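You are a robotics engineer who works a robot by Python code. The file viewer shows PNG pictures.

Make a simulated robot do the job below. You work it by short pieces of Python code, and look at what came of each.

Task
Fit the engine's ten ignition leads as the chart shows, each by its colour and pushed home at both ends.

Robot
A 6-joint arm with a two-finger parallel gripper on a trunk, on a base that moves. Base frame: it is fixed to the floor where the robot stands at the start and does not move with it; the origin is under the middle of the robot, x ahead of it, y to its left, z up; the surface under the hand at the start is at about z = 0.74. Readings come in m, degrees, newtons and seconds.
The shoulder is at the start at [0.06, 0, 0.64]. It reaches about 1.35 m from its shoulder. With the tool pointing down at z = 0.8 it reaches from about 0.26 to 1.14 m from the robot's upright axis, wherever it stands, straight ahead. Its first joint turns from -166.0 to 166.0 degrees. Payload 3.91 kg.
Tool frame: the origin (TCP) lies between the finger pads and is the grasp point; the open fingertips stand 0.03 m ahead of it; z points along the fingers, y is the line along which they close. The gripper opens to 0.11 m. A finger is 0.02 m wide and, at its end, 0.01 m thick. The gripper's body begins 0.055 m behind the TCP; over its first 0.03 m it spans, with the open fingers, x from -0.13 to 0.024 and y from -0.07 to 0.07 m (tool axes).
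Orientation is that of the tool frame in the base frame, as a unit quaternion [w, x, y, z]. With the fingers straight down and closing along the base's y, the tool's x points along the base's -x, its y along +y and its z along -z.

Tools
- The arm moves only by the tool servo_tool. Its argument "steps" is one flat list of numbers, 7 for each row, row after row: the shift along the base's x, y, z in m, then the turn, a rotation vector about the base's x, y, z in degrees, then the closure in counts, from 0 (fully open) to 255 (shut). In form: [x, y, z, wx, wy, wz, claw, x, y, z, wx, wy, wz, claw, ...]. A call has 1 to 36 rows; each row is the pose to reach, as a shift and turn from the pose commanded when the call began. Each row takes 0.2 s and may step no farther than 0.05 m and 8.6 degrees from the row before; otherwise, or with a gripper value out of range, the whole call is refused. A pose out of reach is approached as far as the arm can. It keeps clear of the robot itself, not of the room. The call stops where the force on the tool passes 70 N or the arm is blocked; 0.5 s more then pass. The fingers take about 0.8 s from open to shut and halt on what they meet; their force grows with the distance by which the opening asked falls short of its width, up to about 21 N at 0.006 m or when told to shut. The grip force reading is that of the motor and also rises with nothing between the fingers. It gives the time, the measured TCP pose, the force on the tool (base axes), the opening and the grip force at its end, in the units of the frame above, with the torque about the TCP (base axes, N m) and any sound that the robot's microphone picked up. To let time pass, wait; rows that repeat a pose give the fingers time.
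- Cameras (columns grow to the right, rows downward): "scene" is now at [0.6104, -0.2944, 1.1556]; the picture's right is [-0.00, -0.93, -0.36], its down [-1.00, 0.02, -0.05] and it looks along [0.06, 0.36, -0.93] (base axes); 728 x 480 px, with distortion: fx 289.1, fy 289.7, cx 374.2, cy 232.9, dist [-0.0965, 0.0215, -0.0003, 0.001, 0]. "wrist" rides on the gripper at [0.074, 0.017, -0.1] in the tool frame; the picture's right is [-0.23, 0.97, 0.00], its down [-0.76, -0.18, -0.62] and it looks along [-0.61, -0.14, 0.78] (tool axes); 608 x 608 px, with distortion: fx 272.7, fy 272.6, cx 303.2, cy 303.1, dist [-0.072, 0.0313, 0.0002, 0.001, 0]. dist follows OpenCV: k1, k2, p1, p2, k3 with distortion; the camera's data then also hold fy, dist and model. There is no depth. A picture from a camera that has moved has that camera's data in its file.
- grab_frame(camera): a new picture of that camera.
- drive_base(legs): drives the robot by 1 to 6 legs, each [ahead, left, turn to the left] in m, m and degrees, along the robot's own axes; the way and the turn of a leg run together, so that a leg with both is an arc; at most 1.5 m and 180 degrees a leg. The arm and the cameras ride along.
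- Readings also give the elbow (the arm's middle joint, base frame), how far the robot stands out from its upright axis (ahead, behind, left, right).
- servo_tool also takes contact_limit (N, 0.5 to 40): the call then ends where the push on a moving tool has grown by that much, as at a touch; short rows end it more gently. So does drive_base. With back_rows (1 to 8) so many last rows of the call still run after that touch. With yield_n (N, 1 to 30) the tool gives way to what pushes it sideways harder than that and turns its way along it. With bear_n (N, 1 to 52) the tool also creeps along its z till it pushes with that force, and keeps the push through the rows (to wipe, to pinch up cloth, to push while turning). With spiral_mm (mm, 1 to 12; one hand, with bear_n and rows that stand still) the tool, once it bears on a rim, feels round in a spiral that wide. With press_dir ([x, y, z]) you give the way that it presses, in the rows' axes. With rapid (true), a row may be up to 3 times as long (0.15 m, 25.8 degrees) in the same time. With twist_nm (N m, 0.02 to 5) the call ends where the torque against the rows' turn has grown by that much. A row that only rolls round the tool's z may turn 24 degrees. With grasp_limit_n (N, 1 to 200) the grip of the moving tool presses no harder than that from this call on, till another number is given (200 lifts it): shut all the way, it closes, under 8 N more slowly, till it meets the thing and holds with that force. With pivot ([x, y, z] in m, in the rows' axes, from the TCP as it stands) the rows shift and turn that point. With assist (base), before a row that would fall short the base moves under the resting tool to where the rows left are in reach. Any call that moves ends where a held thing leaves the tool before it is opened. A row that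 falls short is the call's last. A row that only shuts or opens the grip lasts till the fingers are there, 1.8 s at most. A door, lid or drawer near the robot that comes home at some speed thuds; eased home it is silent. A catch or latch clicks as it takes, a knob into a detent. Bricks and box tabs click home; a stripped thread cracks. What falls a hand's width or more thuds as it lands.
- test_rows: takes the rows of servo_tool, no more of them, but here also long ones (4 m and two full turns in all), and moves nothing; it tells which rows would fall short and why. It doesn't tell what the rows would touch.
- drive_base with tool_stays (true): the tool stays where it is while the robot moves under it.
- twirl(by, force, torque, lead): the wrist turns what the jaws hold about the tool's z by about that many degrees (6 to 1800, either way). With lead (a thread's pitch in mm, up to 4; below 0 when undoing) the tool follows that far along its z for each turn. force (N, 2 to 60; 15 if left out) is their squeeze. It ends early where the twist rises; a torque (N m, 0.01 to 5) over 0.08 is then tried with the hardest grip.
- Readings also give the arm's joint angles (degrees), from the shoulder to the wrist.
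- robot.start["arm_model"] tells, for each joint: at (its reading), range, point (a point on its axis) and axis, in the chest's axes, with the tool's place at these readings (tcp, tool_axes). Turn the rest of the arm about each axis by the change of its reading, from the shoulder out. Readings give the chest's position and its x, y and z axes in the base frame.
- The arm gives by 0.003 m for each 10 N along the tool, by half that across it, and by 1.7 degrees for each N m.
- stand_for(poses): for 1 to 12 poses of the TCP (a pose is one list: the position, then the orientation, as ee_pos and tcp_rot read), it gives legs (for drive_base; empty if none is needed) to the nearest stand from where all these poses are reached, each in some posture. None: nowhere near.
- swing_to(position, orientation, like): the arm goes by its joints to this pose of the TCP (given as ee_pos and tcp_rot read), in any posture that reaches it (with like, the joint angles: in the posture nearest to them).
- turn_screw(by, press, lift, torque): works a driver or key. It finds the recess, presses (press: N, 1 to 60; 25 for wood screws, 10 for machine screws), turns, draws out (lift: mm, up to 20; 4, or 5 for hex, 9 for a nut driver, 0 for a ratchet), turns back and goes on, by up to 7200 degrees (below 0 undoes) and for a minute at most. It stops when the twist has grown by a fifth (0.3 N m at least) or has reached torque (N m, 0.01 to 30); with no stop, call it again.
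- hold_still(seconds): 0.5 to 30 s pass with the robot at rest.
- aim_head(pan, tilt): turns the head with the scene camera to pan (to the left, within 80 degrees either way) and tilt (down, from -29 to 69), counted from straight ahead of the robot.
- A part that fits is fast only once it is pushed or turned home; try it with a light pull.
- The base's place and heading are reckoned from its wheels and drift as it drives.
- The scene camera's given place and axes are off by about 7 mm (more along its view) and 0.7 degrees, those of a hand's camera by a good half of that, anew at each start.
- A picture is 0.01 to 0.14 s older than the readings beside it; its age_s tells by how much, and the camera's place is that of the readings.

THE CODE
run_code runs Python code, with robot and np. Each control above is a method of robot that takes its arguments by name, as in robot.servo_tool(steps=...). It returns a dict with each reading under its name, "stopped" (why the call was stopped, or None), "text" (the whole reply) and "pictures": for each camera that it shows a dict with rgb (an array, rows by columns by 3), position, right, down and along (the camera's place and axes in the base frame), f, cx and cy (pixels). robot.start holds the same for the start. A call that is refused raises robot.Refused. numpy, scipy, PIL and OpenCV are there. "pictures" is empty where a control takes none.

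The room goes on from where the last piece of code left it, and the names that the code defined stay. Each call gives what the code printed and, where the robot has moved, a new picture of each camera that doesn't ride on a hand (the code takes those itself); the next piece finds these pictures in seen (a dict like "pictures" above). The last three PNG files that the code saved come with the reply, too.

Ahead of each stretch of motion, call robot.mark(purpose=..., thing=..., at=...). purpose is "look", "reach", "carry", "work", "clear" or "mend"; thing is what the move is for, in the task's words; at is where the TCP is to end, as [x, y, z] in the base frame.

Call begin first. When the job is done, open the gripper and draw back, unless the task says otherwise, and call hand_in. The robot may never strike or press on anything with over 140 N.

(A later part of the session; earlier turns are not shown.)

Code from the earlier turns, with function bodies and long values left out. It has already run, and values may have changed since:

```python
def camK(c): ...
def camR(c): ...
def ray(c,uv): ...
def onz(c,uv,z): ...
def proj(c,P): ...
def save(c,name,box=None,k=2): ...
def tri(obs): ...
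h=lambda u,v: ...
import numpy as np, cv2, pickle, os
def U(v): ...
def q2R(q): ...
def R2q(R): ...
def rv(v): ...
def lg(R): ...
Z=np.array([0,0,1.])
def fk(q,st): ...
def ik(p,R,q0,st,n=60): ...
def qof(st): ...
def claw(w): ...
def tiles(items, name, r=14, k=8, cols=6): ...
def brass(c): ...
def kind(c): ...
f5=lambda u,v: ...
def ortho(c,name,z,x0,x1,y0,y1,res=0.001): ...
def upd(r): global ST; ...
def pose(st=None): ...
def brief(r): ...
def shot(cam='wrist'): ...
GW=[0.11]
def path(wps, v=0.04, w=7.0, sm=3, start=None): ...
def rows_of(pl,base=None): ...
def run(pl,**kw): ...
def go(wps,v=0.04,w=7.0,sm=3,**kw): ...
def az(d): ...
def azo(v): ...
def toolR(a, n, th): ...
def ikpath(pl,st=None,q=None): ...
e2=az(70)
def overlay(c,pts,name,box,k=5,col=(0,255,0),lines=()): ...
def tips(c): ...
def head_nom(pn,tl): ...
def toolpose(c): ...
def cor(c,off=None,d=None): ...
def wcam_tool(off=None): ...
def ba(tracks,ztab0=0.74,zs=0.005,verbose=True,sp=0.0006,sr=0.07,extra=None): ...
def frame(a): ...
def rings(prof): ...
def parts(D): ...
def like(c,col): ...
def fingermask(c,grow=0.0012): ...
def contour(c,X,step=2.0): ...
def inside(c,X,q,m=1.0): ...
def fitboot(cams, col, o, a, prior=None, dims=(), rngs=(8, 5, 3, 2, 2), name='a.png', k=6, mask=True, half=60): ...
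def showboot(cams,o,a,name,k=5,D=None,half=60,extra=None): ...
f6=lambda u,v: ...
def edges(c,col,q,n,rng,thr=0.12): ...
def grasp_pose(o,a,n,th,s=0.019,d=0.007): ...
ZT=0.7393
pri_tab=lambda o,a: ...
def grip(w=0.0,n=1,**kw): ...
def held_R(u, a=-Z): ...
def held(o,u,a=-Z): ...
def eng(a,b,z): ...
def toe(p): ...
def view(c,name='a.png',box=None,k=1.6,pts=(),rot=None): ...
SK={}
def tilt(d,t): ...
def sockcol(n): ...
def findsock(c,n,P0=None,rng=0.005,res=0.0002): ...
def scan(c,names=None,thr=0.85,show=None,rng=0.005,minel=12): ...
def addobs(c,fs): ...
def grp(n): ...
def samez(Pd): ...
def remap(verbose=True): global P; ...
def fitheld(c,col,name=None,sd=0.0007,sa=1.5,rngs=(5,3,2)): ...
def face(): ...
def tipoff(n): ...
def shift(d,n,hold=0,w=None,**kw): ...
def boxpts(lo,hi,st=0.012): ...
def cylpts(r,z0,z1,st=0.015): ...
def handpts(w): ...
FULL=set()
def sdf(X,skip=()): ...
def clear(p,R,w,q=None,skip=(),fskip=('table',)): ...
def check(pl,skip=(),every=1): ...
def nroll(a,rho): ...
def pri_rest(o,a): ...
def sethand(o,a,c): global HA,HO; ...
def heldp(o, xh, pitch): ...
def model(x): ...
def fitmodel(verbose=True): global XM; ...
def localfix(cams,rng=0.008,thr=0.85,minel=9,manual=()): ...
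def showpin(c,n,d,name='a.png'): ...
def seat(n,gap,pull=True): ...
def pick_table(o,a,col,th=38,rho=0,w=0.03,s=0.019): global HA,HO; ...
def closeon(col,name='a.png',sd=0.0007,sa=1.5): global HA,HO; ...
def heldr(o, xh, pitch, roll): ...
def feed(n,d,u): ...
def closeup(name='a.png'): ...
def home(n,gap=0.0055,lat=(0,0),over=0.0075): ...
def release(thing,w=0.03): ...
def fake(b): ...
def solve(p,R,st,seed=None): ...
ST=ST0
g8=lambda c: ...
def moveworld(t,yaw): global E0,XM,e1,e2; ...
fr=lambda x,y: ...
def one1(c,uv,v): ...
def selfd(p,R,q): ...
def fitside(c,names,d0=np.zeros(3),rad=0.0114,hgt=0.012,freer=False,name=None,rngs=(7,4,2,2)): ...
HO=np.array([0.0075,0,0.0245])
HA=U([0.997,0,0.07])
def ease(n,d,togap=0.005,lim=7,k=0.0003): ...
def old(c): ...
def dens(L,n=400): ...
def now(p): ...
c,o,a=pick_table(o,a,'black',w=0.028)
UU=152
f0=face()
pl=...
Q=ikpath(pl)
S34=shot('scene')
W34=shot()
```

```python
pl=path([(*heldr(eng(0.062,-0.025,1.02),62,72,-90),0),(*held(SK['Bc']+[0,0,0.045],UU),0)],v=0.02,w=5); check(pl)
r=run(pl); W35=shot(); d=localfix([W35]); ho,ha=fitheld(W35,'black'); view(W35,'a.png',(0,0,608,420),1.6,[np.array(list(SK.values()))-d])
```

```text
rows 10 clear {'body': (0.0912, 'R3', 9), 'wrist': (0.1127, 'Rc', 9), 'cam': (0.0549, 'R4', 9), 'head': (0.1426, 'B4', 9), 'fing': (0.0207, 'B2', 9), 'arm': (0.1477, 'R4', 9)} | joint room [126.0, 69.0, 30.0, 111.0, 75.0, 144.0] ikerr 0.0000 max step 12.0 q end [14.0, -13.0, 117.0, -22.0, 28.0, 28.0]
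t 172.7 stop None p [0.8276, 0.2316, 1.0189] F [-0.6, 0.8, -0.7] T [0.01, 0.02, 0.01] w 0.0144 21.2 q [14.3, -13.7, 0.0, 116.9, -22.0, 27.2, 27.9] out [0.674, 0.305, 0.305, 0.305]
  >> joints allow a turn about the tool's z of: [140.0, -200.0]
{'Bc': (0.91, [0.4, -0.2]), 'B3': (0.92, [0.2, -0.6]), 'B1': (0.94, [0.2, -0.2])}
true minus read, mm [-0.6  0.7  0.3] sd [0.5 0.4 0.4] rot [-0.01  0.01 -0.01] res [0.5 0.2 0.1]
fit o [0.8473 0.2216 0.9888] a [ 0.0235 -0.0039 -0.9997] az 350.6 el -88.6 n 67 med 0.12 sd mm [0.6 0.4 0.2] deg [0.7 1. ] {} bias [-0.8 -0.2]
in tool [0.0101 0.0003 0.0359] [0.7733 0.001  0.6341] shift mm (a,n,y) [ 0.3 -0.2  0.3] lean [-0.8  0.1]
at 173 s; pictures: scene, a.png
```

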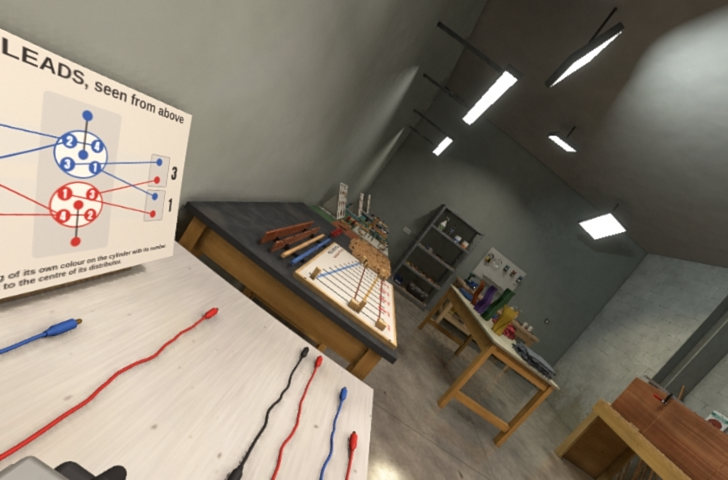

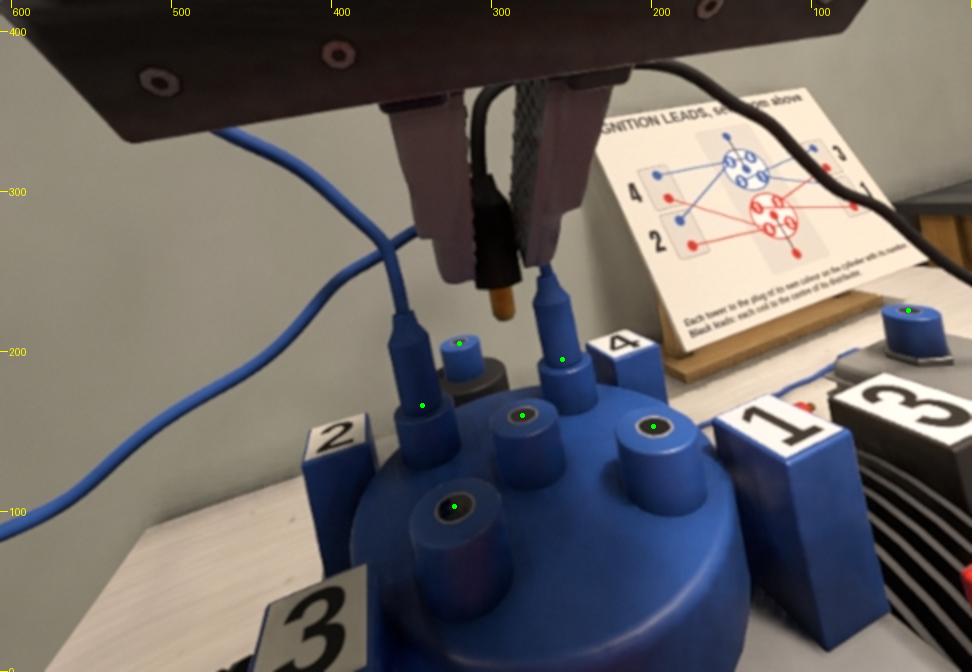

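```python
def home(n,gap=0.0055,lat=(0,0),over=0.0075):
    st=[]
    for f in [.2,.4,.6,.8,1,1]: st+=[lat[0],lat[1],-(gap+over)*f,0,0,0,255]
    r=upd(robot.servo_tool(steps=st,contact_limit=26)); brief(r)
    if 'snap' not in r['text']: print('NO SNAP'); return False
    fz=r['ft_force'][2]; z=r['ee_pos'][2]; r=shift([0,0,(max(fz,0)+4)*0.00045+(0.001 if r['stopped'] else 0)],3,hold=2); print('rose mm',round((r['ee_pos'][2]-z)*1e3,1))
    FULL.add(n); return True
def insert(n,d,u,bias=0.0012):
    d=d-az(u)*bias
    ok,gap=feed(n,d,u)
    if not ok and gap>0.0095:
        F=np.array(ST['ft_force'])
        if np.linalg.norm(F[:2])<1.8: print('on the rim, no clear side push'); return False
        ok,gap=ease(n,d,0.0055,k=0.00022)
        if gap>0.0095: return False
    F=np.array(ST['ft_force']); lat=np.clip(F[:2]*0.0002,-.001,.001)*(np.linalg.norm(F[:2])>1.5)
    return home(n,gap-max(F[2],0)*0.00045,tuple(lat))
THING='black lead into centre of blue distributor'
ok=insert('Bc',d,UU); c=closeup()
```

```text
t 174.2 stop None p [0.8275, 0.2334, 0.9911] F [0.4, -0.1, -1.0] T [0.05, -0.01, 0.02] w 0.0144 21.8 q [14.1, -13.2, 0.0, 119.3, -23.9, 25.1, 29.5] out [0.673, 0.305, 0.305, 0.305]
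  >> joints allow a turn about the tool's z of: [140.0, -200.0]
t 175.6 stop stopped in row 3: the force on the tool changed by as much as was asked; the commanded pose now lies on the row's line, as far along as the tool got p [0.827, 0.2334, 0.9836] F [-0.5, -2.9, -0.9] T [-0.08, 0.03, -0.04] w 0.0143 20.8 q [14.1, -13.1, 0.0, 119.9, -25.1, 24.5, 30.7] out [0.673, 0.305, 0.305, 0.305]
  >> joints allow a turn about the tool's z of: [140.0, -200.0] | stopped in row 3: the force on the tool changed by as much as was asked; the commanded pose now lies on the row's line, as far along as the tool got
gap mm 9.8
t 176.6 stop None p [0.8271, 0.2327, 0.9828] F [1.1, -0.5, 4.0] T [-0.04, -0.17, -0.01] w 0.0143 20.9 q [14.2, -13.1, 0.0, 120.2, -25.0, 23.8, 30.6] out [0.673, 0.305, 0.305, 0.305]
  >> joints allow a turn about the tool's z of: [140.0, -200.0]
lat [-0.0001 -0.0006] gap mm 9.2
t 178.0 stop None p [0.8265, 0.2331, 0.9737] F [5.1, -2.5, 21.8] T [-0.16, -0.43, -0.01] w 0.0143 21.0 q [14.2, -13.0, 0.0, 121.4, -27.4, 22.0, 33.1] out [0.672, 0.305, 0.305, 0.305]
  >> joints allow a turn about the tool's z of: [140.0, -200.0] | heard: snap
t 179.1 stop None p [0.8284, 0.2319, 0.9747] F [2.9, -0.2, -7.3] T [0.08, 0.01, 0.04] w 0.0143 20.7 q [14.3, -12.9, 0.0, 120.7, -25.0, 23.5, 30.8] out [0.673, 0.305, 0.305, 0.305]
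  >> mean force: [2.51, -0.68, -6.21] | joints allow a turn about the tool's z of: [140.0, -200.0]
rose mm 1.0
at 179 s; pictures: scene, a.png
```

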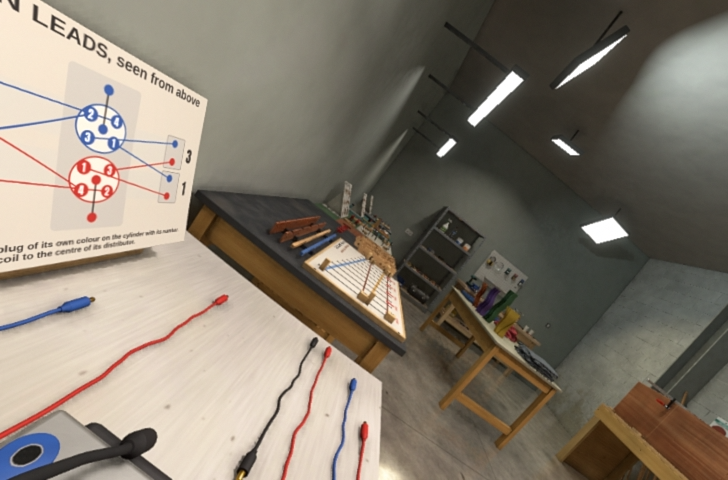

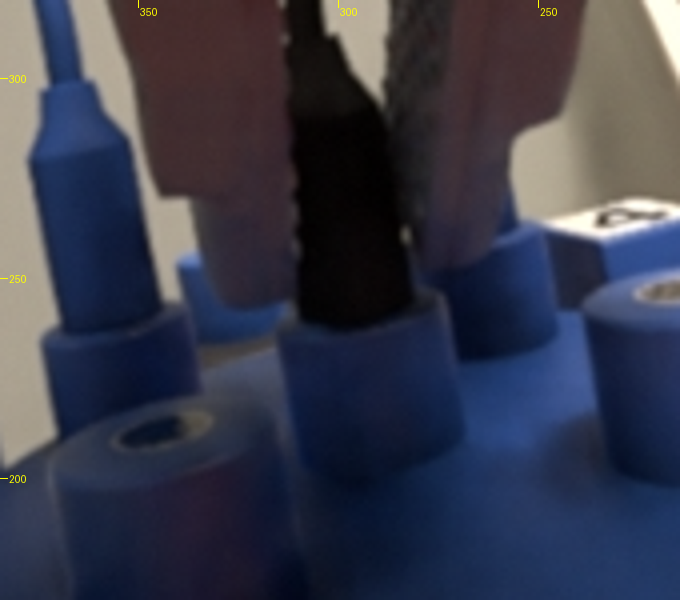

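```python
S36=shot('scene'); c=cor(S36)
for z in (0.86,0.88,0.90): print(toe(onz(c,(140,440),z)))
w0=release('black lead in centre of blue distributor')
og=eng(0.055,-0.30,0.855); ag=U(-e2*0.7-Z*0.7)
pg,Rg=grasp_pose(og,ag,nroll(ag,0),28)
robot.mark(purpose='reach',thing='black lead, second end',at=pg.tolist())
pl=path([w0,(eng(-0.03,-0.08,1.08),toolR(az(185),Z,-40),0.032),(eng(0.02,-0.27,1.03),toolR(az(230),Z,-25),0.034),(pg-0.085*Rg[:,2],Rg,0.034)])
wst=check(pl,skip=('Bc',)); Q=ikpath(pl); print(min(selfd(*x[:2],q[:6]) for x,q in zip(pl,Q)))
r=run(pl); W37=shot(); view(W37,'a.png',(0,0,608,420),2,[list(SK.values()),[og]])
```

```text
[ 0.0593 -0.2915  0.86  ]
[ 0.0559 -0.2777  0.88  ]
[ 0.0524 -0.2639  0.9   ]
t 180.1 stop None p [0.8284, 0.2317, 0.9745] F [-0.9, 0.0, -0.4] T [-0.02, -0.03, -0.02] w 0.0303 0.1 q [14.3, -12.8, 0.0, 120.7, -24.8, 23.6, 30.6] out [0.677, 0.305, 0.305, 0.305]
  >> mean force: [0.39, 0.16, 0.16] | joints allow a turn about the tool's z of: [140.0, -200.0]
rows 19 clear {'body': (0.0571, 'R3', 0), 'wrist': (0.0793, 'R4', 0), 'cam': (0.0217, 'R4', 0), 'head': (0.1215, 'B4', 0), 'fing': (0.0153, 'B2', 0), 'arm': (0.115, 'R4', 0)} | joint room [113.0, 66.0, 27.0, 131.0, 25.0, 50.0] ikerr 0.0001 max step 18.0 q end [51.0, 12.0, 87.0, 15.0, 90.0, -122.0]
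0.037
t 185.1 stop None p [0.718, -0.0808, 0.9738] F [-0.5, 0.3, 0.4] T [0.0, -0.02, 0.0] w 0.0331 0.0 q [50.7, 11.8, 0.0, 87.0, 14.8, 90.1, -122.3] out [0.646, 0.305, 0.305, 0.622]
  >> joints allow a turn about the tool's z of: [290.0, -50.0]
at 185 s; pictures: scene, a.png
```

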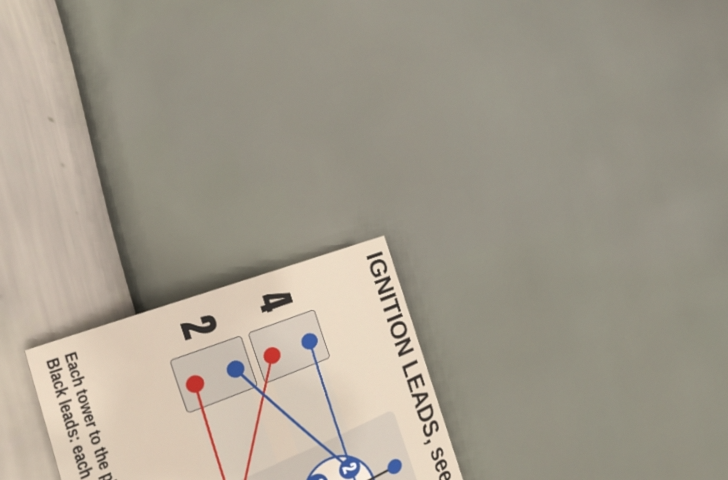

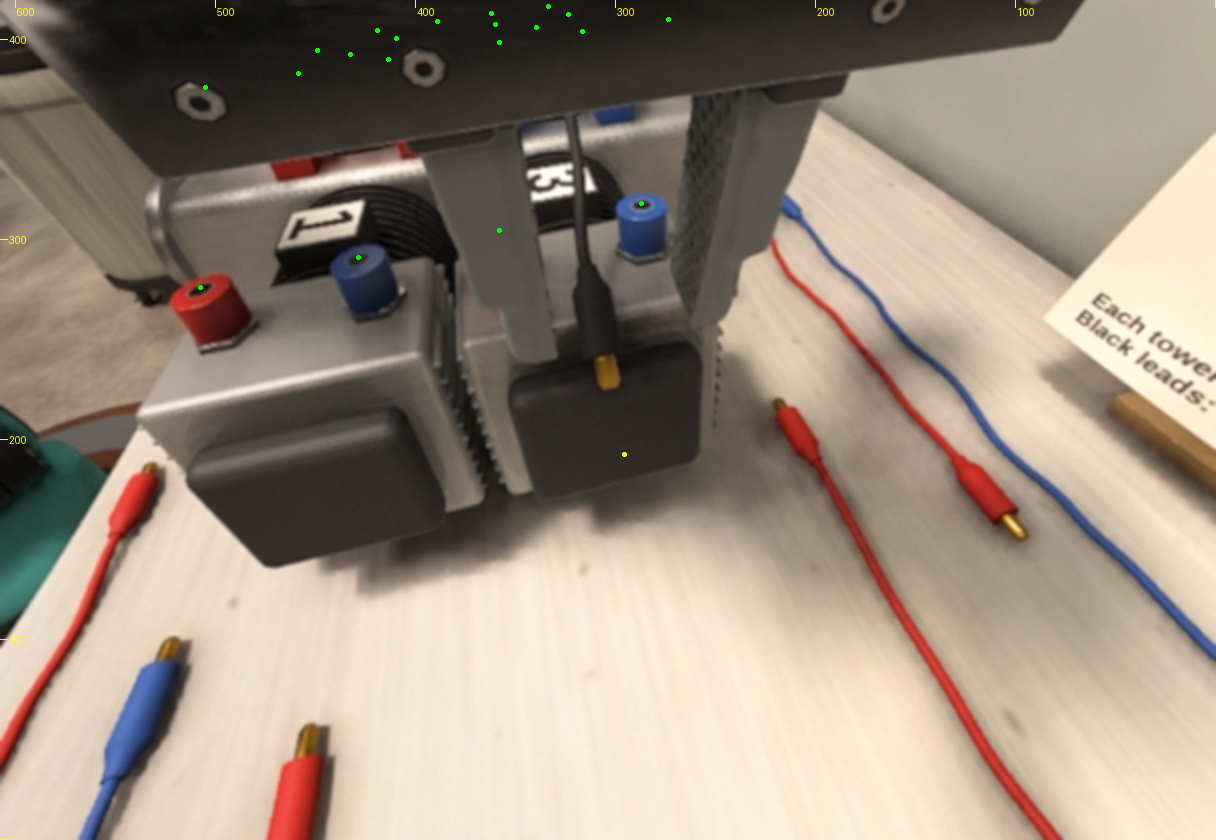

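```python
d=localfix([W37]); c=cor(W37,d=np.r_[d,0,0,0])
o0=onz(c,(306,242),0.882); a0=U(-e2*0.75-Z*0.65); print(toe(o0))
o,a,_=fitboot([c],'black',o0,a0,rngs=(5,3,2,2),name='a.png',half=45,k=8); print(toe(o),toe(o-a*.025))
o2,a2,_=fitboot([c,cor(S36)],'black',o,a,rngs=(8,5,3,2),name='b.png',half=45,k=6); print(toe(o2),toe(o2-a2*.025))
for nm,xy in [('edge',(480,340)),('edge',(690,300)),('edge h1',(415,355)),('edge h1',(145,412))]: print(nm,toe(onz(c,(608-xy[0]/2-.5,420-xy[1]/2-.5),0.891)))
```

```text
{'b3': (0.94, [-0.8, -1.6]), 'b1': (0.93, [0.2, -2.0]), 'r1': (0.94, [0.2, -1.8])}
true minus read, mm [-0.   0.6  0.8] sd [0.4 0.7 0.5] rot [ 0.   -0.01 -0.  ] res [0.1 0.3 0.2]
[ 0.0545 -0.2709  0.882 ]
fit o [ 0.7344 -0.0373  0.8895] a [-0.3198 -0.7897 -0.5236] az 248.0 el -31.6 n 62 med 0.14 sd mm [ 4.2  7.7 10. ] deg [11.5  3.9] {} bias [-0.3  1.6]
[ 0.054  -0.2784  0.8895] [ 0.0545 -0.2572  0.9026]
fit o [ 0.7341 -0.0356  0.8843] a [-0.3015 -0.6989 -0.6486] az 246.7 el -40.4 n 128 med 0.39 sd mm [0.2 0.3 0.4] deg [0.8 0.5] {} bias [ 0.4  0.2 -0.5  0. ]
[ 0.0531 -0.277   0.8843] [ 0.0541 -0.258   0.9006]
edge [ 0.0081 -0.2576  0.891 ]
edge [ 0.0946 -0.26    0.891 ]
edge h1 [-0.0174 -0.2585  0.891 ]
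edge h1 [-0.1173 -0.2596  0.891 ]
at 185 s; pictures: a.png, b.png
```

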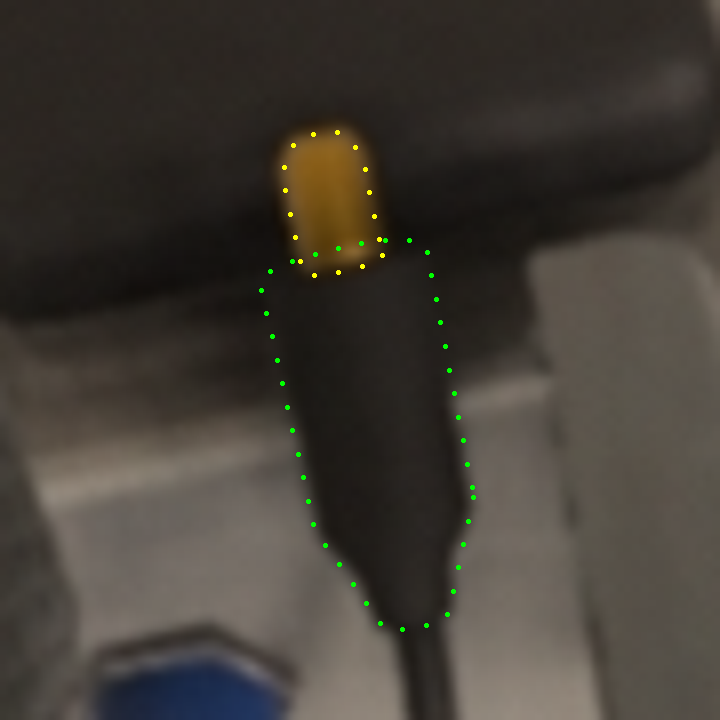

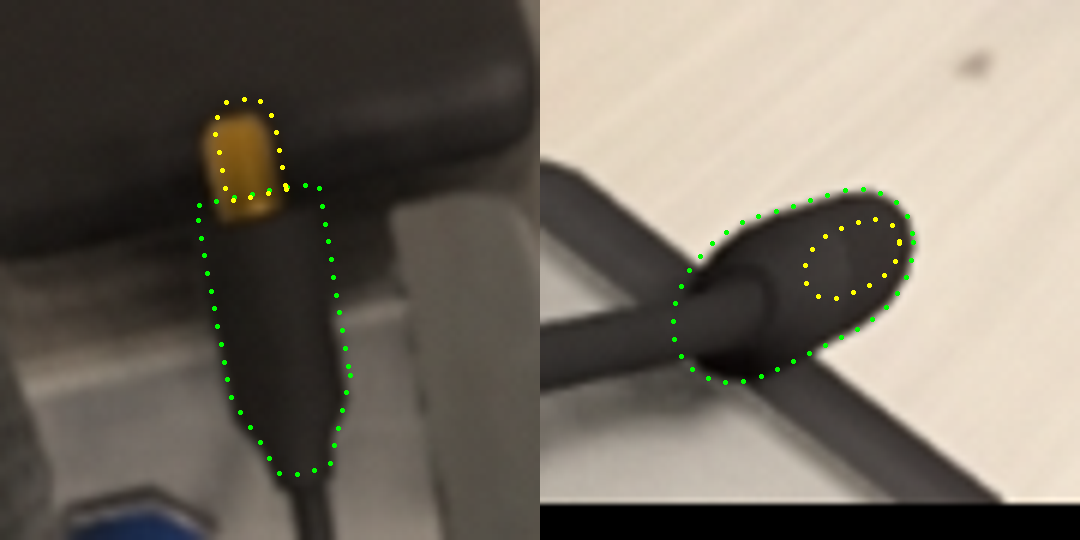

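```python
n2=U(Z-a2*(a2@Z))
o,a,_=fitboot([c],'black',o2,a2,prior=lambda o,a:[(o-o2)@n2/0.0005,(a[2]-a2[2])/0.015],rngs=(5,3,2),name=None); print(toe(o))
ob,ab=o-d,a
def reach_boot(ob,ab,col,th,rho=0,d=0.006,s=0.019,w=0.03,sd=0.001,sa=0.03,ap=None,name='a.png'):
    pg,Rg=grasp_pose(ob,ab,nroll(ab,rho),th,s=s,d=d); ap=-Rg[:,2] if ap is None else ap
    pl=path([(pg+0.02*ap,Rg,w)],v=0.025,sm=2); pl2=path([(pg,Rg,w)],v=0.005,sm=1,start=pl[-1][:2]); pl2=[(p,R,w) for p,R,_ in pl2]
    wst=check(pl+pl2); print('self',selfd(pg,Rg,ikpath(pl+pl2)[-1,:6]))
    r=run(pl); r=go([(pg,Rg,w)],v=0.005,sm=1,contact_limit=3)
    c=shot(); n=nroll(ab,rho)
    o,a,_=fitboot([cor(c)],col,ob,ab,prior=lambda o,a:[(o-ob)@n/sd,(a-ab)@n/sa],rngs=(7,4,2),name=name,half=70,k=5)
    sethand(o,a,c); return c,o,a
c,o,a=reach_boot(ob,ab,'black',30)
```

```text
fit o [ 0.735  -0.0349  0.8852] a [-0.3021 -0.6971 -0.6502] az 246.6 el -40.6 n 63 med 0.20 sd mm [0.2 0.4 0.4] deg [1.1 0.5] {} bias [-0.1  0.8]
[ 0.0537 -0.276   0.8852]
rows 8 clear {'body': (0.0712, 'r3', 7), 'wrist': (0.1342, 'r3', 7), 'cam': (0.1432, 'r3', 7), 'head': (0.0977, 'b3', 7), 'fing': (0.0002, 'rheads', 7), 'arm': (0.1702, 'r3', 7)} | joint room [114.0, 93.0, 51.0, 150.0, 27.0, 51.0] ikerr 0.0000 max step 3.0 q end [45.0, 9.0, 96.0, 10.0, 79.0, -115.0]
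self 0.047
t 186.4 stop None p [0.7342, -0.0359, 0.9407] F [-0.3, 0.5, -0.2] T [-0.01, 0.01, -0.01] w 0.0304 0.1 q [45.7, 8.4, 0.0, 94.2, 10.0, 81.2, -115.2] out [0.669, 0.305, 0.305, 0.557]
  >> joints allow a turn about the tool's z of: [280.0, -50.0]
t 187.9 stop None p [0.7358, -0.0326, 0.9189] F [-0.5, 0.2, -0.8] T [-0.03, -0.02, -0.01] w 0.0304 0.1 q [45.3, 8.7, 0.0, 96.1, 9.6, 79.3, -115.0] out [0.673, 0.305, 0.305, 0.553]
  >> joints allow a turn about the tool's z of: [280.0, -50.0]
fit o [ 0.7366 -0.0352  0.8847] a [-0.2647 -0.6932 -0.6704] az 249.1 el -42.1 n 106 med 0.23 sd mm [0.3 0.5 0.7] deg [1.2 0.6] {} bias [-0.5  1.7]
before closing [ 0.0081 -0.002   0.0332] [ 0.849  -0.0376  0.5271]
theta 31.83272427786701
at 188 s; pictures: scene, a.png
```

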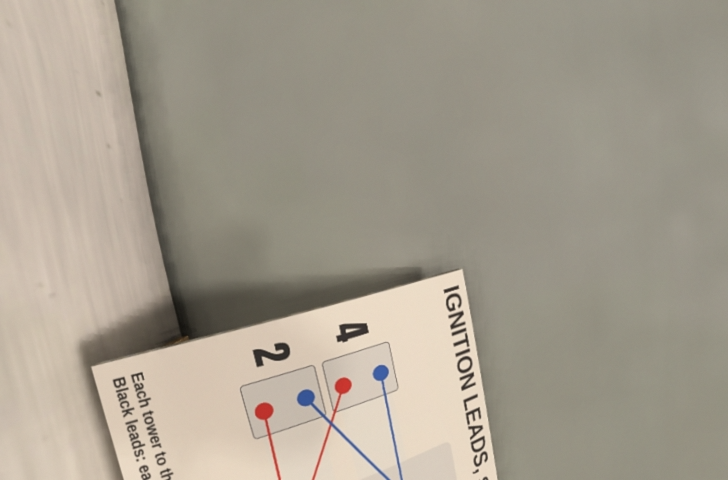

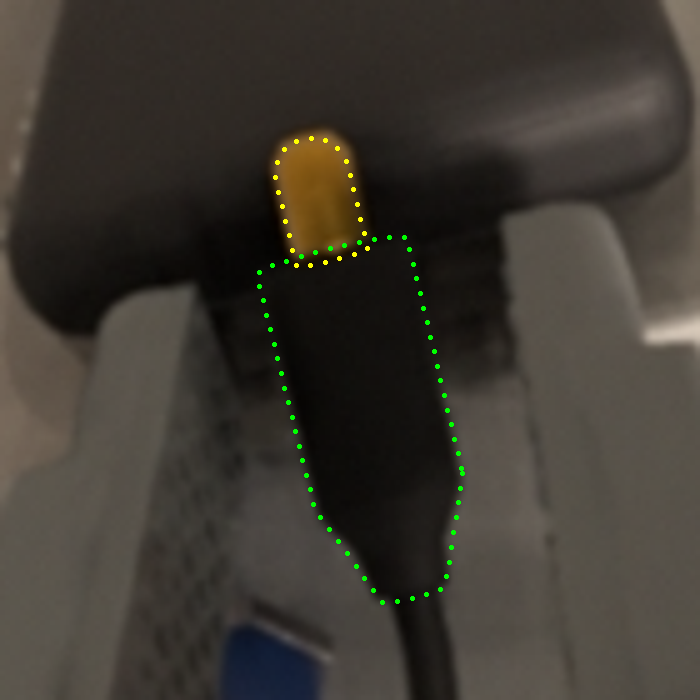

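```python
def adjust_close(o,a,col,clr=0.003,name='a.png',sd=0.001,sa=2):
    global HO
    p,R=pose(); sc=(np.array([0.01,0,0.03])-HO)@HA; ds=max(0,sc+clr); dy=(o-a*0.014-p)@R[:,1]
    dv=-(R@HA)*ds*(ds>0.0007)+R[:,1]*dy*(abs(dy)>0.0012); print('corner clearance mm',round(-sc*1e3,1),'shift',np.round(dv*1e3,1))
    if np.linalg.norm(dv)>0:
        r=upd(robot.servo_tool(steps=[*dv,0,0,0,claw(GW[0]-0.004),*dv,0,0,0,claw(GW[0]-0.007)])); HO=HO+HA*ds*(ds>0.0007)
    c=closeon(col,name,sd,sa); print('corner clearance mm',round(-(np.array([0.01,0,0.03])-HO)@HA*1e3,1)); return c
c=adjust_close(o,a,'black')
```

```text
corner clearance mm 0.1 shift [2.1 1.4 1.9]
t 189.1 stop None p [0.7387, -0.0311, 0.9217] F [0.1, 0.0, -0.7] T [-0.01, -0.02, -0.02] w 0.0144 21.1 q [45.1, 8.8, 0.0, 95.8, 9.6, 79.7, -114.7] out [0.675, 0.305, 0.305, 0.552]
  >> mean force: [-0.35, 0.21, 0.02] | joints allow a turn about the tool's z of: [280.0, -50.0]
fit o [ 0.7372 -0.0348  0.8857] a [-0.2851 -0.6899 -0.6654] az 247.5 el -41.7 n 58 med 0.18 sd mm [0.4 0.4 0.8] deg [1.6 0.7] {} bias [-0.3  1.5]
in tool [ 0.0104 -0.0004  0.0347] [ 0.8535 -0.0185  0.5207] shift mm (a,n,y) [-0.2 -0.1 -0.4] lean [ 0.4 -1.1]
corner clearance mm 2.8
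at 189 s; pictures: scene, a.png
```

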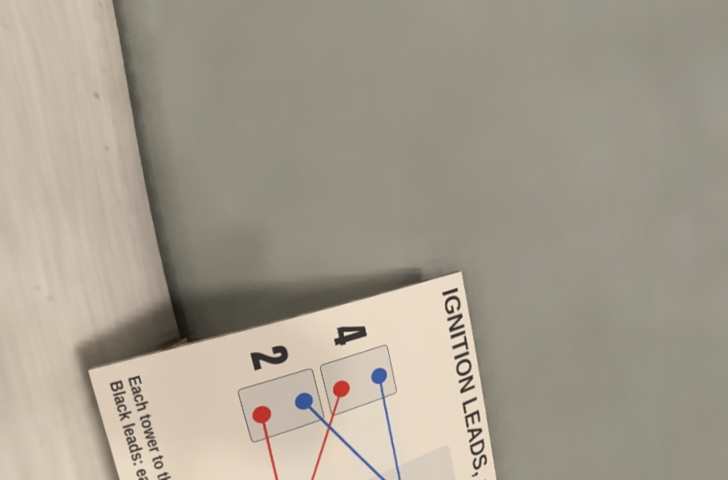

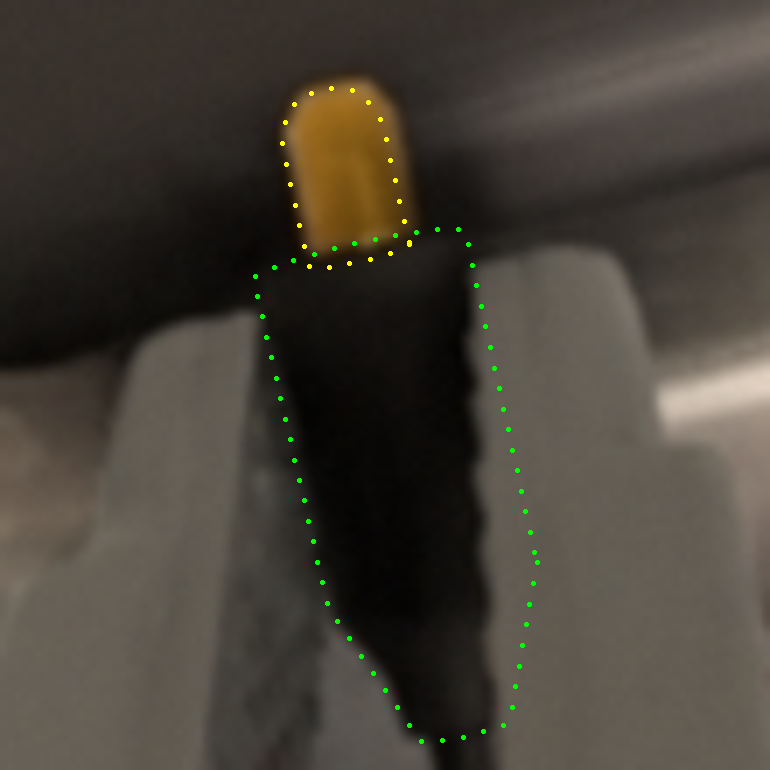

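```python
UU=245
robot.mark(purpose='carry',thing='black lead from blue distributor to blue coil',at=held(SK['cB'],UU)[0].tolist())
p,R=pose()
pl=path([(p-0.03*R[:,2]+0.005*Z,R,0),(*heldp(eng(0.10,-0.22,1.02),247,60),0),(*heldp(eng(0.165,-0.09,1.04),245,82),0),(*held(SK['cB']+[0,0,0.05],UU),0,0.025)],v=0.03)
wst=check(pl); Q=ikpath(pl); print(min(selfd(*x[:2],q[:6]) for x,q in zip(pl,Q))); print(clear(*held(SK['cB'],UU),0.016,skip=('cB',)))
r=run(pl); W38=shot(); d=localfix([W38]); ho,ha=fitheld(W38,'black','b.png',sd=0.002,sa=3); view(W38,'a.png',(0,0,608,420),1.8,[np.array(list(SK.values()))-d])
```

```text
rows 16 clear {'body': (0.05, 'B4', 15), 'wrist': (0.1181, 'B4', 15), 'cam': (0.0699, 'dist', 15), 'head': (0.1086, 'b3', 0), 'fing': (0.0111, 'rheads', 0), 'arm': (0.1499, 'B4', 15)} | joint room [119.0, 93.0, 52.0, 107.0, 16.0, 58.0] ikerr 0.0001 max step 5.0 q end [33.0, 15.0, 88.0, 57.0, 91.0, -106.0]
0.038
{'body': (0.023, 'B4'), 'wrist': (0.0813, 'dist'), 'cam': (0.044, 'rheads'), 'head': (0.0777, 'B4'), 'fing': (0.0242, 'dist')}
t 192.8 stop None p [0.9337, 0.1664, 1.0128] F [0.0, 0.3, -0.1] T [-0.01, -0.01, -0.04] w 0.0143 21.7 q [33.4, 14.2, 0.0, 88.9, 57.1, 90.7, -106.2] out [0.819, 0.305, 0.305, 0.477]
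  >> joints allow a turn about the tool's z of: [270.0, -60.0]
{'cB': (0.94, [0.0, 1.4])}
true minus read, mm [ 0.5 -0.6 -0.4] sd [1.3 1.9 1.1] rot [-0. -0. -0.] res [0.]
fit o [0.9439 0.1884 0.9857] a [ 0.0051  0.0094 -0.9999] az 61.6 el -89.4 n 69 med 0.11 sd mm [0.9 1.3 0.3] deg [1.8 1. ] {} bias [-0.5 -0.2]
in tool [0.0103 0.     0.0349] [ 0.8447 -0.003   0.5352] shift mm (a,n,y) [-0.  -0.3  0. ] lean [-0.5 -0.2]
at 194 s; pictures: scene, b.png, a.png
```

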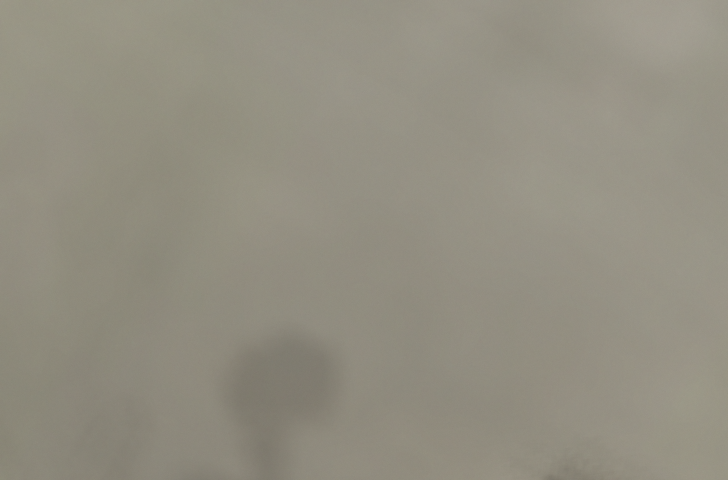

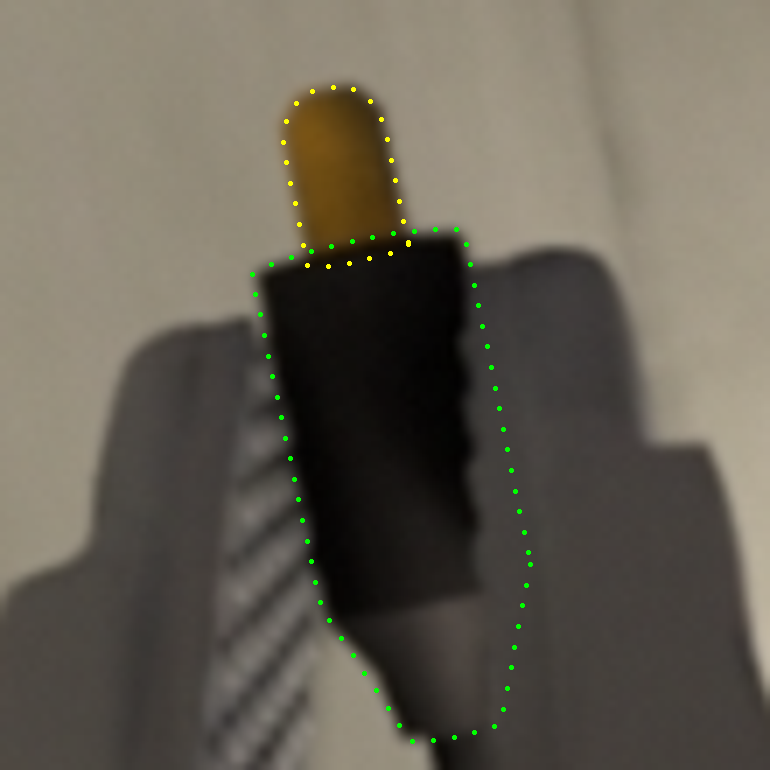

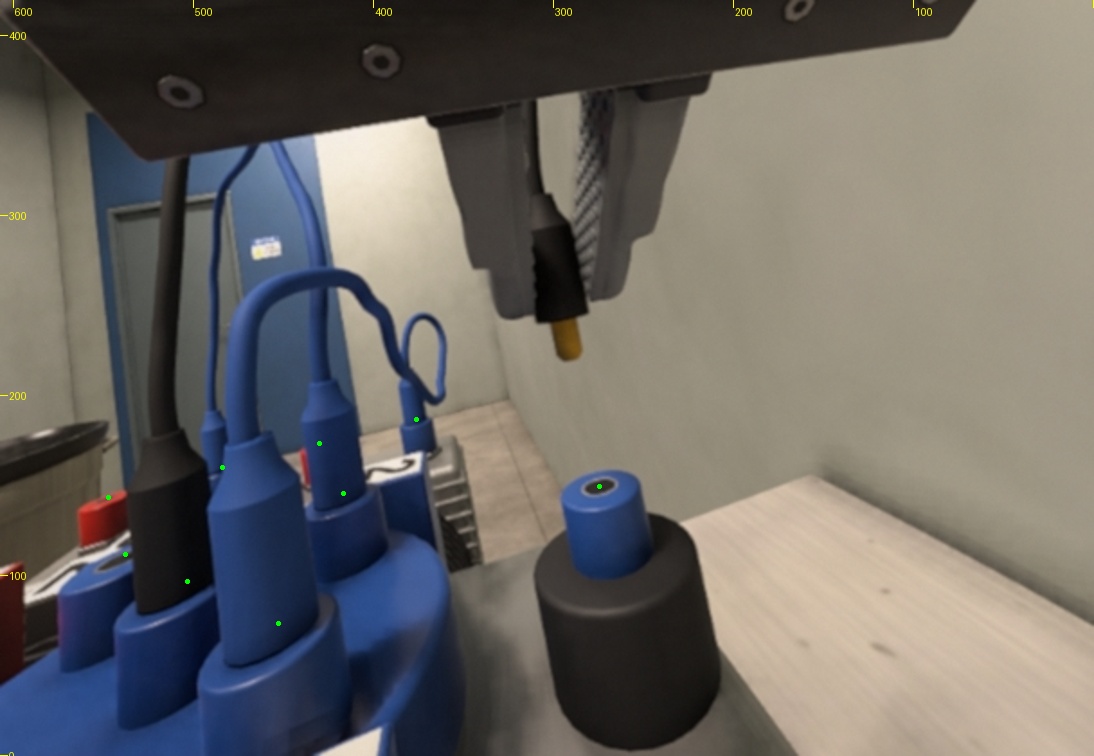

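```python
d2=fitside(W38,['cB'],d,rad=0.0111,hgt=0.012,rngs=(3,2))
d=(d+d2)/2 if np.linalg.norm(d2-d)<0.003 else d
HO=np.array([0.0103,0,0.0348]); THING='black lead into blue coil'
ok=insert('cB',d,UU,bias=0.0005); c=closeup()
```

```text
side fix mm [ 2.4  1.7 -1.6] sd [1.7 2.6 1.5] bias 0.23 dr 0.0 n [67] med 0.17
t 195.4 stop None p [0.9339, 0.1655, 0.9826] F [0.2, 0.1, -0.8] T [0.03, 0.01, -0.01] w 0.0143 20.5 q [33.6, 14.8, 0.0, 91.2, 57.0, 89.4, -108.8] out [0.819, 0.305, 0.305, 0.479]
  >> joints allow a turn about the tool's z of: [280.0, -60.0]
t 196.9 stop None p [0.9352, 0.1645, 0.9722] F [2.6, 1.3, 3.7] T [0.13, -0.17, -0.08] w 0.0143 21.0 q [33.6, 15.0, 0.0, 92.3, 57.4, 88.6, -110.0] out [0.818, 0.305, 0.305, 0.478]
  >> joints allow a turn about the tool's z of: [280.0, -60.0]
gap mm 7.8
t 198.2 stop None p [0.9346, 0.1644, 0.9641] F [1.6, 0.8, 21.8] T [0.38, -0.17, -0.06] w 0.0143 21.2 q [33.6, 15.3, 0.0, 92.8, 57.8, 88.3, -110.8] out [0.817, 0.305, 0.305, 0.478]
  >> joints allow a turn about the tool's z of: [280.0, -60.0] | heard: snap
t 199.3 stop None p [0.9369, 0.1654, 0.9648] F [1.4, -2.3, -10.5] T [-0.22, 0.04, -0.02] w 0.0143 20.8 q [33.4, 15.0, 0.0, 92.6, 56.7, 88.1, -110.0] out [0.82, 0.305, 0.305, 0.476]
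  >> mean force: [0.63, -0.66, -8.91] | joints allow a turn about the tool's z of: [280.0, -60.0]
rose mm 0.7
at 199 s; pictures: scene, a.png
```

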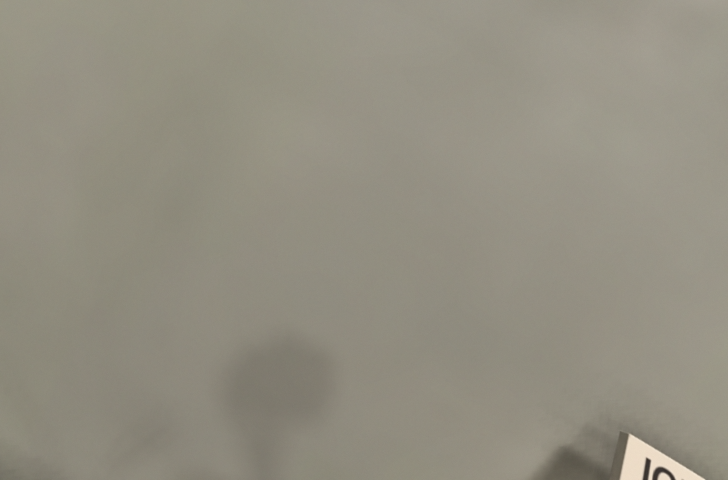

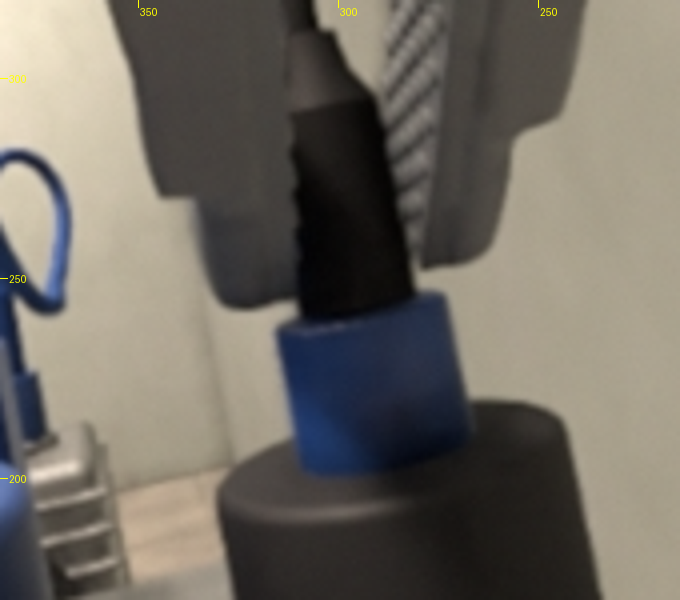

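```python
c=cor(W37)
L1=np.array([toe(onz(c,(608-x/2-.5,420-y/2-.5),ZT+.0025)) for x,y in [(805,222),(835,265),(870,295),(900,335),(950,378),(990,438),(1050,492),(1100,545)]]); print(L1)
L2=np.array([toe(onz(c,(608-x/2-.5,420-y/2-.5),ZT+.0025)) for x,y in [(775,250),(795,280),(835,315),(890,385),(955,455)]]); print(L2)
w0=release('black lead in blue coil')
ec=-0.195; pc=eng(np.interp(-ec,-L1[:,1],L1[:,0]),ec,ZT+0.0025); Rc=toolR(az(250),Z,0); pg=np.r_[pc[:2],ZT+0.03]
robot.mark(purpose='reach',thing='far blue lead, by its cable',at=pg.tolist())
pl=path([w0,(eng(0.22,-0.15,0.99),toolR(az(248),Z,-25),0.028),(pg+[0,0,0.06],Rc,0.026)],v=0.035)
wst=check(pl,skip=('cB',)); q=ikpath(pl+[(pg,Rc,0)])[-1,:6]; print(clear(pg,Rc,0.026,q),selfd(pg,Rc,q))
```

```text
[[ 0.2957 -0.0326  0.7418]
 [ 0.2865 -0.1005  0.7418]
 [ 0.2918 -0.1435  0.7418]
 [ 0.2865 -0.1888  0.7418]
 [ 0.293  -0.2334  0.7418]
 [ 0.2835 -0.2794  0.7418]
 [ 0.2887 -0.3168  0.7418]
 [ 0.2884 -0.3456  0.7418]]
[[ 0.248  -0.0644  0.7418]
 [ 0.2444 -0.1079  0.7418]
 [ 0.253  -0.1554  0.7418]
 [ 0.2513 -0.2266  0.7418]
 [ 0.2556 -0.283   0.7418]]
t 200.8 stop None p [0.9348, 0.1676, 0.9646] F [0.6, 0.0, -1.2] T [0.04, 0.01, 0.01] w 0.0305 0.0 q [33.3, 15.0, 0.0, 92.7, 56.6, 87.7, -110.1] out [0.819, 0.305, 0.305, 0.475]
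  >> mean force: [-0.04, -0.32, 0.12] | joints allow a turn about the tool's z of: [280.0, -60.0]
rows 14 clear {'body': (0.0186, 'chart2', 13), 'wrist': (0.0326, 'chart2', 13), 'cam': (0.0483, 'chart2', 13), 'head': (0.0566, 'case', 13), 'fing': (0.0238, 'dist', 0), 'arm': (0.0502, 'chart3', 13)} | joint room [128.0, 89.0, 55.0, 108.0, 23.0, 62.0] ikerr 0.0001 max step 6.0 q end [32.0, 29.0, 77.0, 0.0, 74.0, -103.0]
{'body': (0.0183, 'chart'), 'wrist': (0.0242, 'chart'), 'cam': (0.0231, 'chart'), 'head': (0.0332, 'case'), 'fing': (0.0438, 'chart'), 'arm': (0.0305, 'chart2')} 0.056
at 201 s; pictures: scene
```

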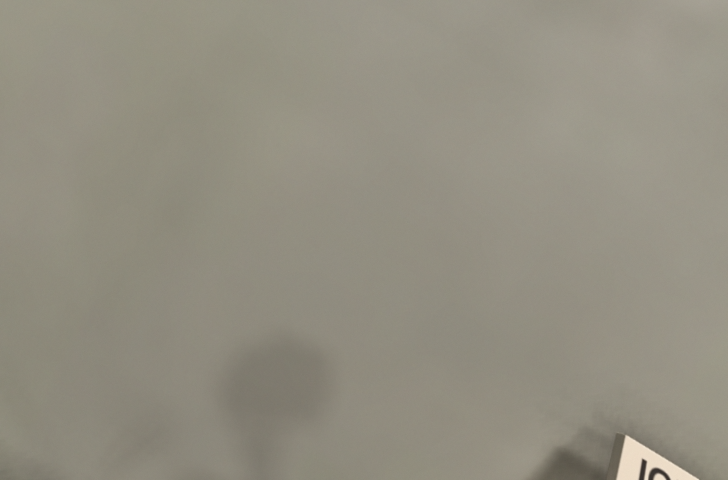

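```python
r=run(pl); W39=shot(); view(W39,'a.png',(130,120,480,400),2.6,[[pc],[np.r_[pose()[0][:2],ZT]]])
```

```text
t 204.1 stop None p [0.982, -0.0443, 0.8334] F [-0.8, -0.4, 0.1] T [-0.01, 0.02, 0.01] w 0.0262 0.0 q [31.8, 28.6, 0.0, 76.2, 0.3, 75.8, -103.0] out [0.925, 0.305, 0.305, 0.547]
  >> joints allow a turn about the tool's z of: [270.0, -70.0]
at 204 s; pictures: scene, a.png
```

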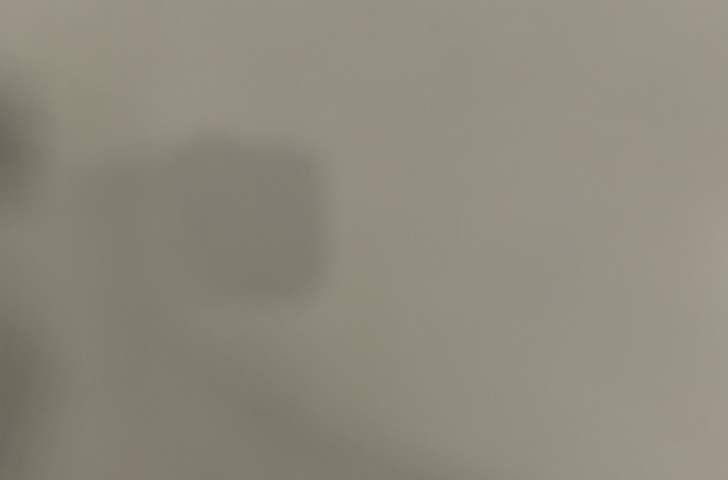

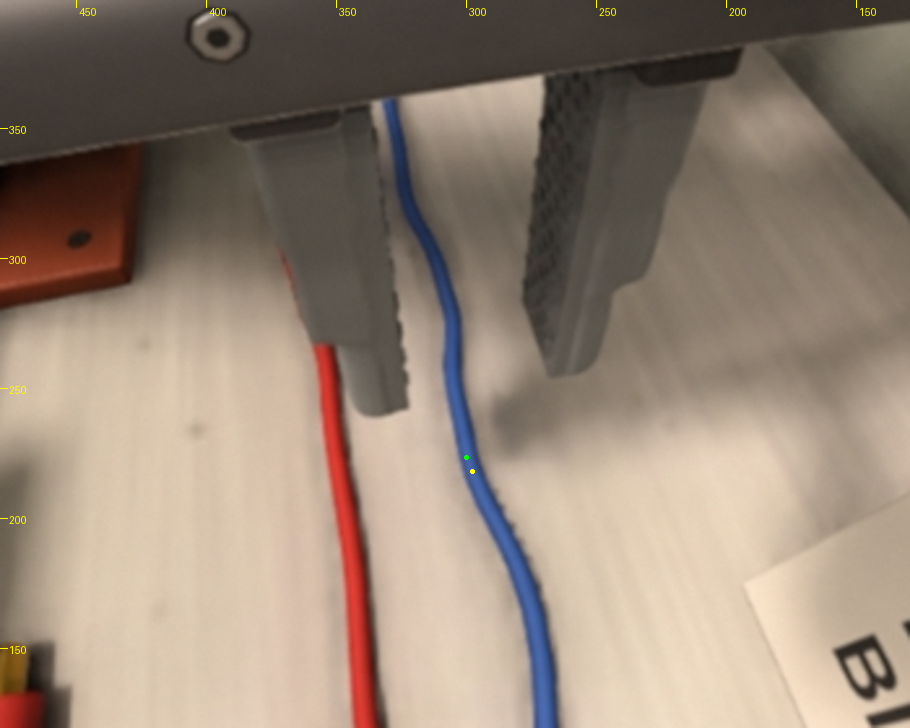

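```python
p,R=pose()
r=go([(np.r_[p[:2],ZT+0.037],Rc,0.022)],v=0.025,sm=2); r=shift([0,0,-0.010],3,contact_limit=3); r=shift([0,0,0.0005],1,hold=2,w=0.0)
if 0.002<r['gripper_width']<0.007:
    robot.mark(purpose='carry',thing='far blue lead, onto the free part of the table',at=eng(0.08,-0.55,ZT+0.035).tolist())
    p,R=pose()
    pl=path([(p+[0,0,0.12],Rc,0),(eng(0.25,-0.25,1.04),Rc,0),(eng(0.20,-0.44,1.07),Rc,0),(eng(0.09,-0.53,1.06),Rc,0),(eng(0.08,-0.54,0.93),Rc,0,0.03)],v=0.035)
    wst=check(pl); Q=ikpath(pl); print(min(selfd(*x[:2],q[:6]) for x,q in zip(pl,Q)))
    r=run(pl); W40=shot(); view(W40,'a.png',(0,0,608,420),1.6)
```

```text
t 205.4 stop None p [0.9814, -0.0451, 0.7749] F [-0.3, -0.5, -0.2] T [0.0, -0.04, 0.0] w 0.0224 0.1 q [31.7, 29.8, 0.0, 80.5, -0.1, 69.7, -102.8] out [0.925, 0.305, 0.305, 0.547]
  >> joints allow a turn about the tool's z of: [270.0, -70.0]
t 206.6 stop stopped in row 3: the force on the tool changed by as much as was asked; the commanded pose now lies on the row's line, as far along as the tool got p [0.9828, -0.0438, 0.7698] F [0.7, -0.1, 0.7] T [0.03, -0.03, 0.02] w 0.0224 0.0 q [31.7, 30.0, 0.0, 80.7, 0.0, 69.3, -102.8] out [0.925, 0.305, 0.305, 0.547]
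  >> joints allow a turn about the tool's z of: [270.0, -70.0] | stopped in row 3: the force on the tool changed by as much as was asked; the commanded pose now lies on the row's line, as far along as the tool got
t 207.6 stop None p [0.9828, -0.044, 0.7702] F [-0.2, -0.2, -0.4] T [0.03, 0.01, 0.0] w 0.0048 21.0 q [31.7, 30.0, 0.0, 80.6, 0.0, 69.5, -102.9] out [0.925, 0.305, 0.305, 0.547]
  >> mean force: [-0.02, -0.06, 0.18] | joints allow a turn about the tool's z of: [270.0, -70.0]
rows 25 clear {'body': (0.0158, 'chart', 0), 'wrist': (0.0277, 'chart2', 0), 'cam': (0.0239, 'chart', 0), 'head': (0.035, 'case', 0), 'fing': (0.0378, 'chart', 4), 'arm': (0.0328, 'chart2', 0)} | joint room [105.0, 88.0, 49.0, 164.0, 15.0, 42.0] ikerr 0.0001 max step 3.0 q end [59.0, 23.0, 74.0, 0.0, 82.0, -130.0]
0.029
t 213.1 stop None p [0.6686, -0.2895, 0.9293] F [0.4, -0.3, -0.8] T [0.0, 0.05, -0.01] w 0.0048 21.2 q [58.8, 23.0, 0.0, 74.7, -0.1, 81.7, -129.5] out [0.615, 0.305, 0.305, 0.798]
  >> joints allow a turn about the tool's z of: [300.0, -40.0]
at 213 s; pictures: scene, a.png
```

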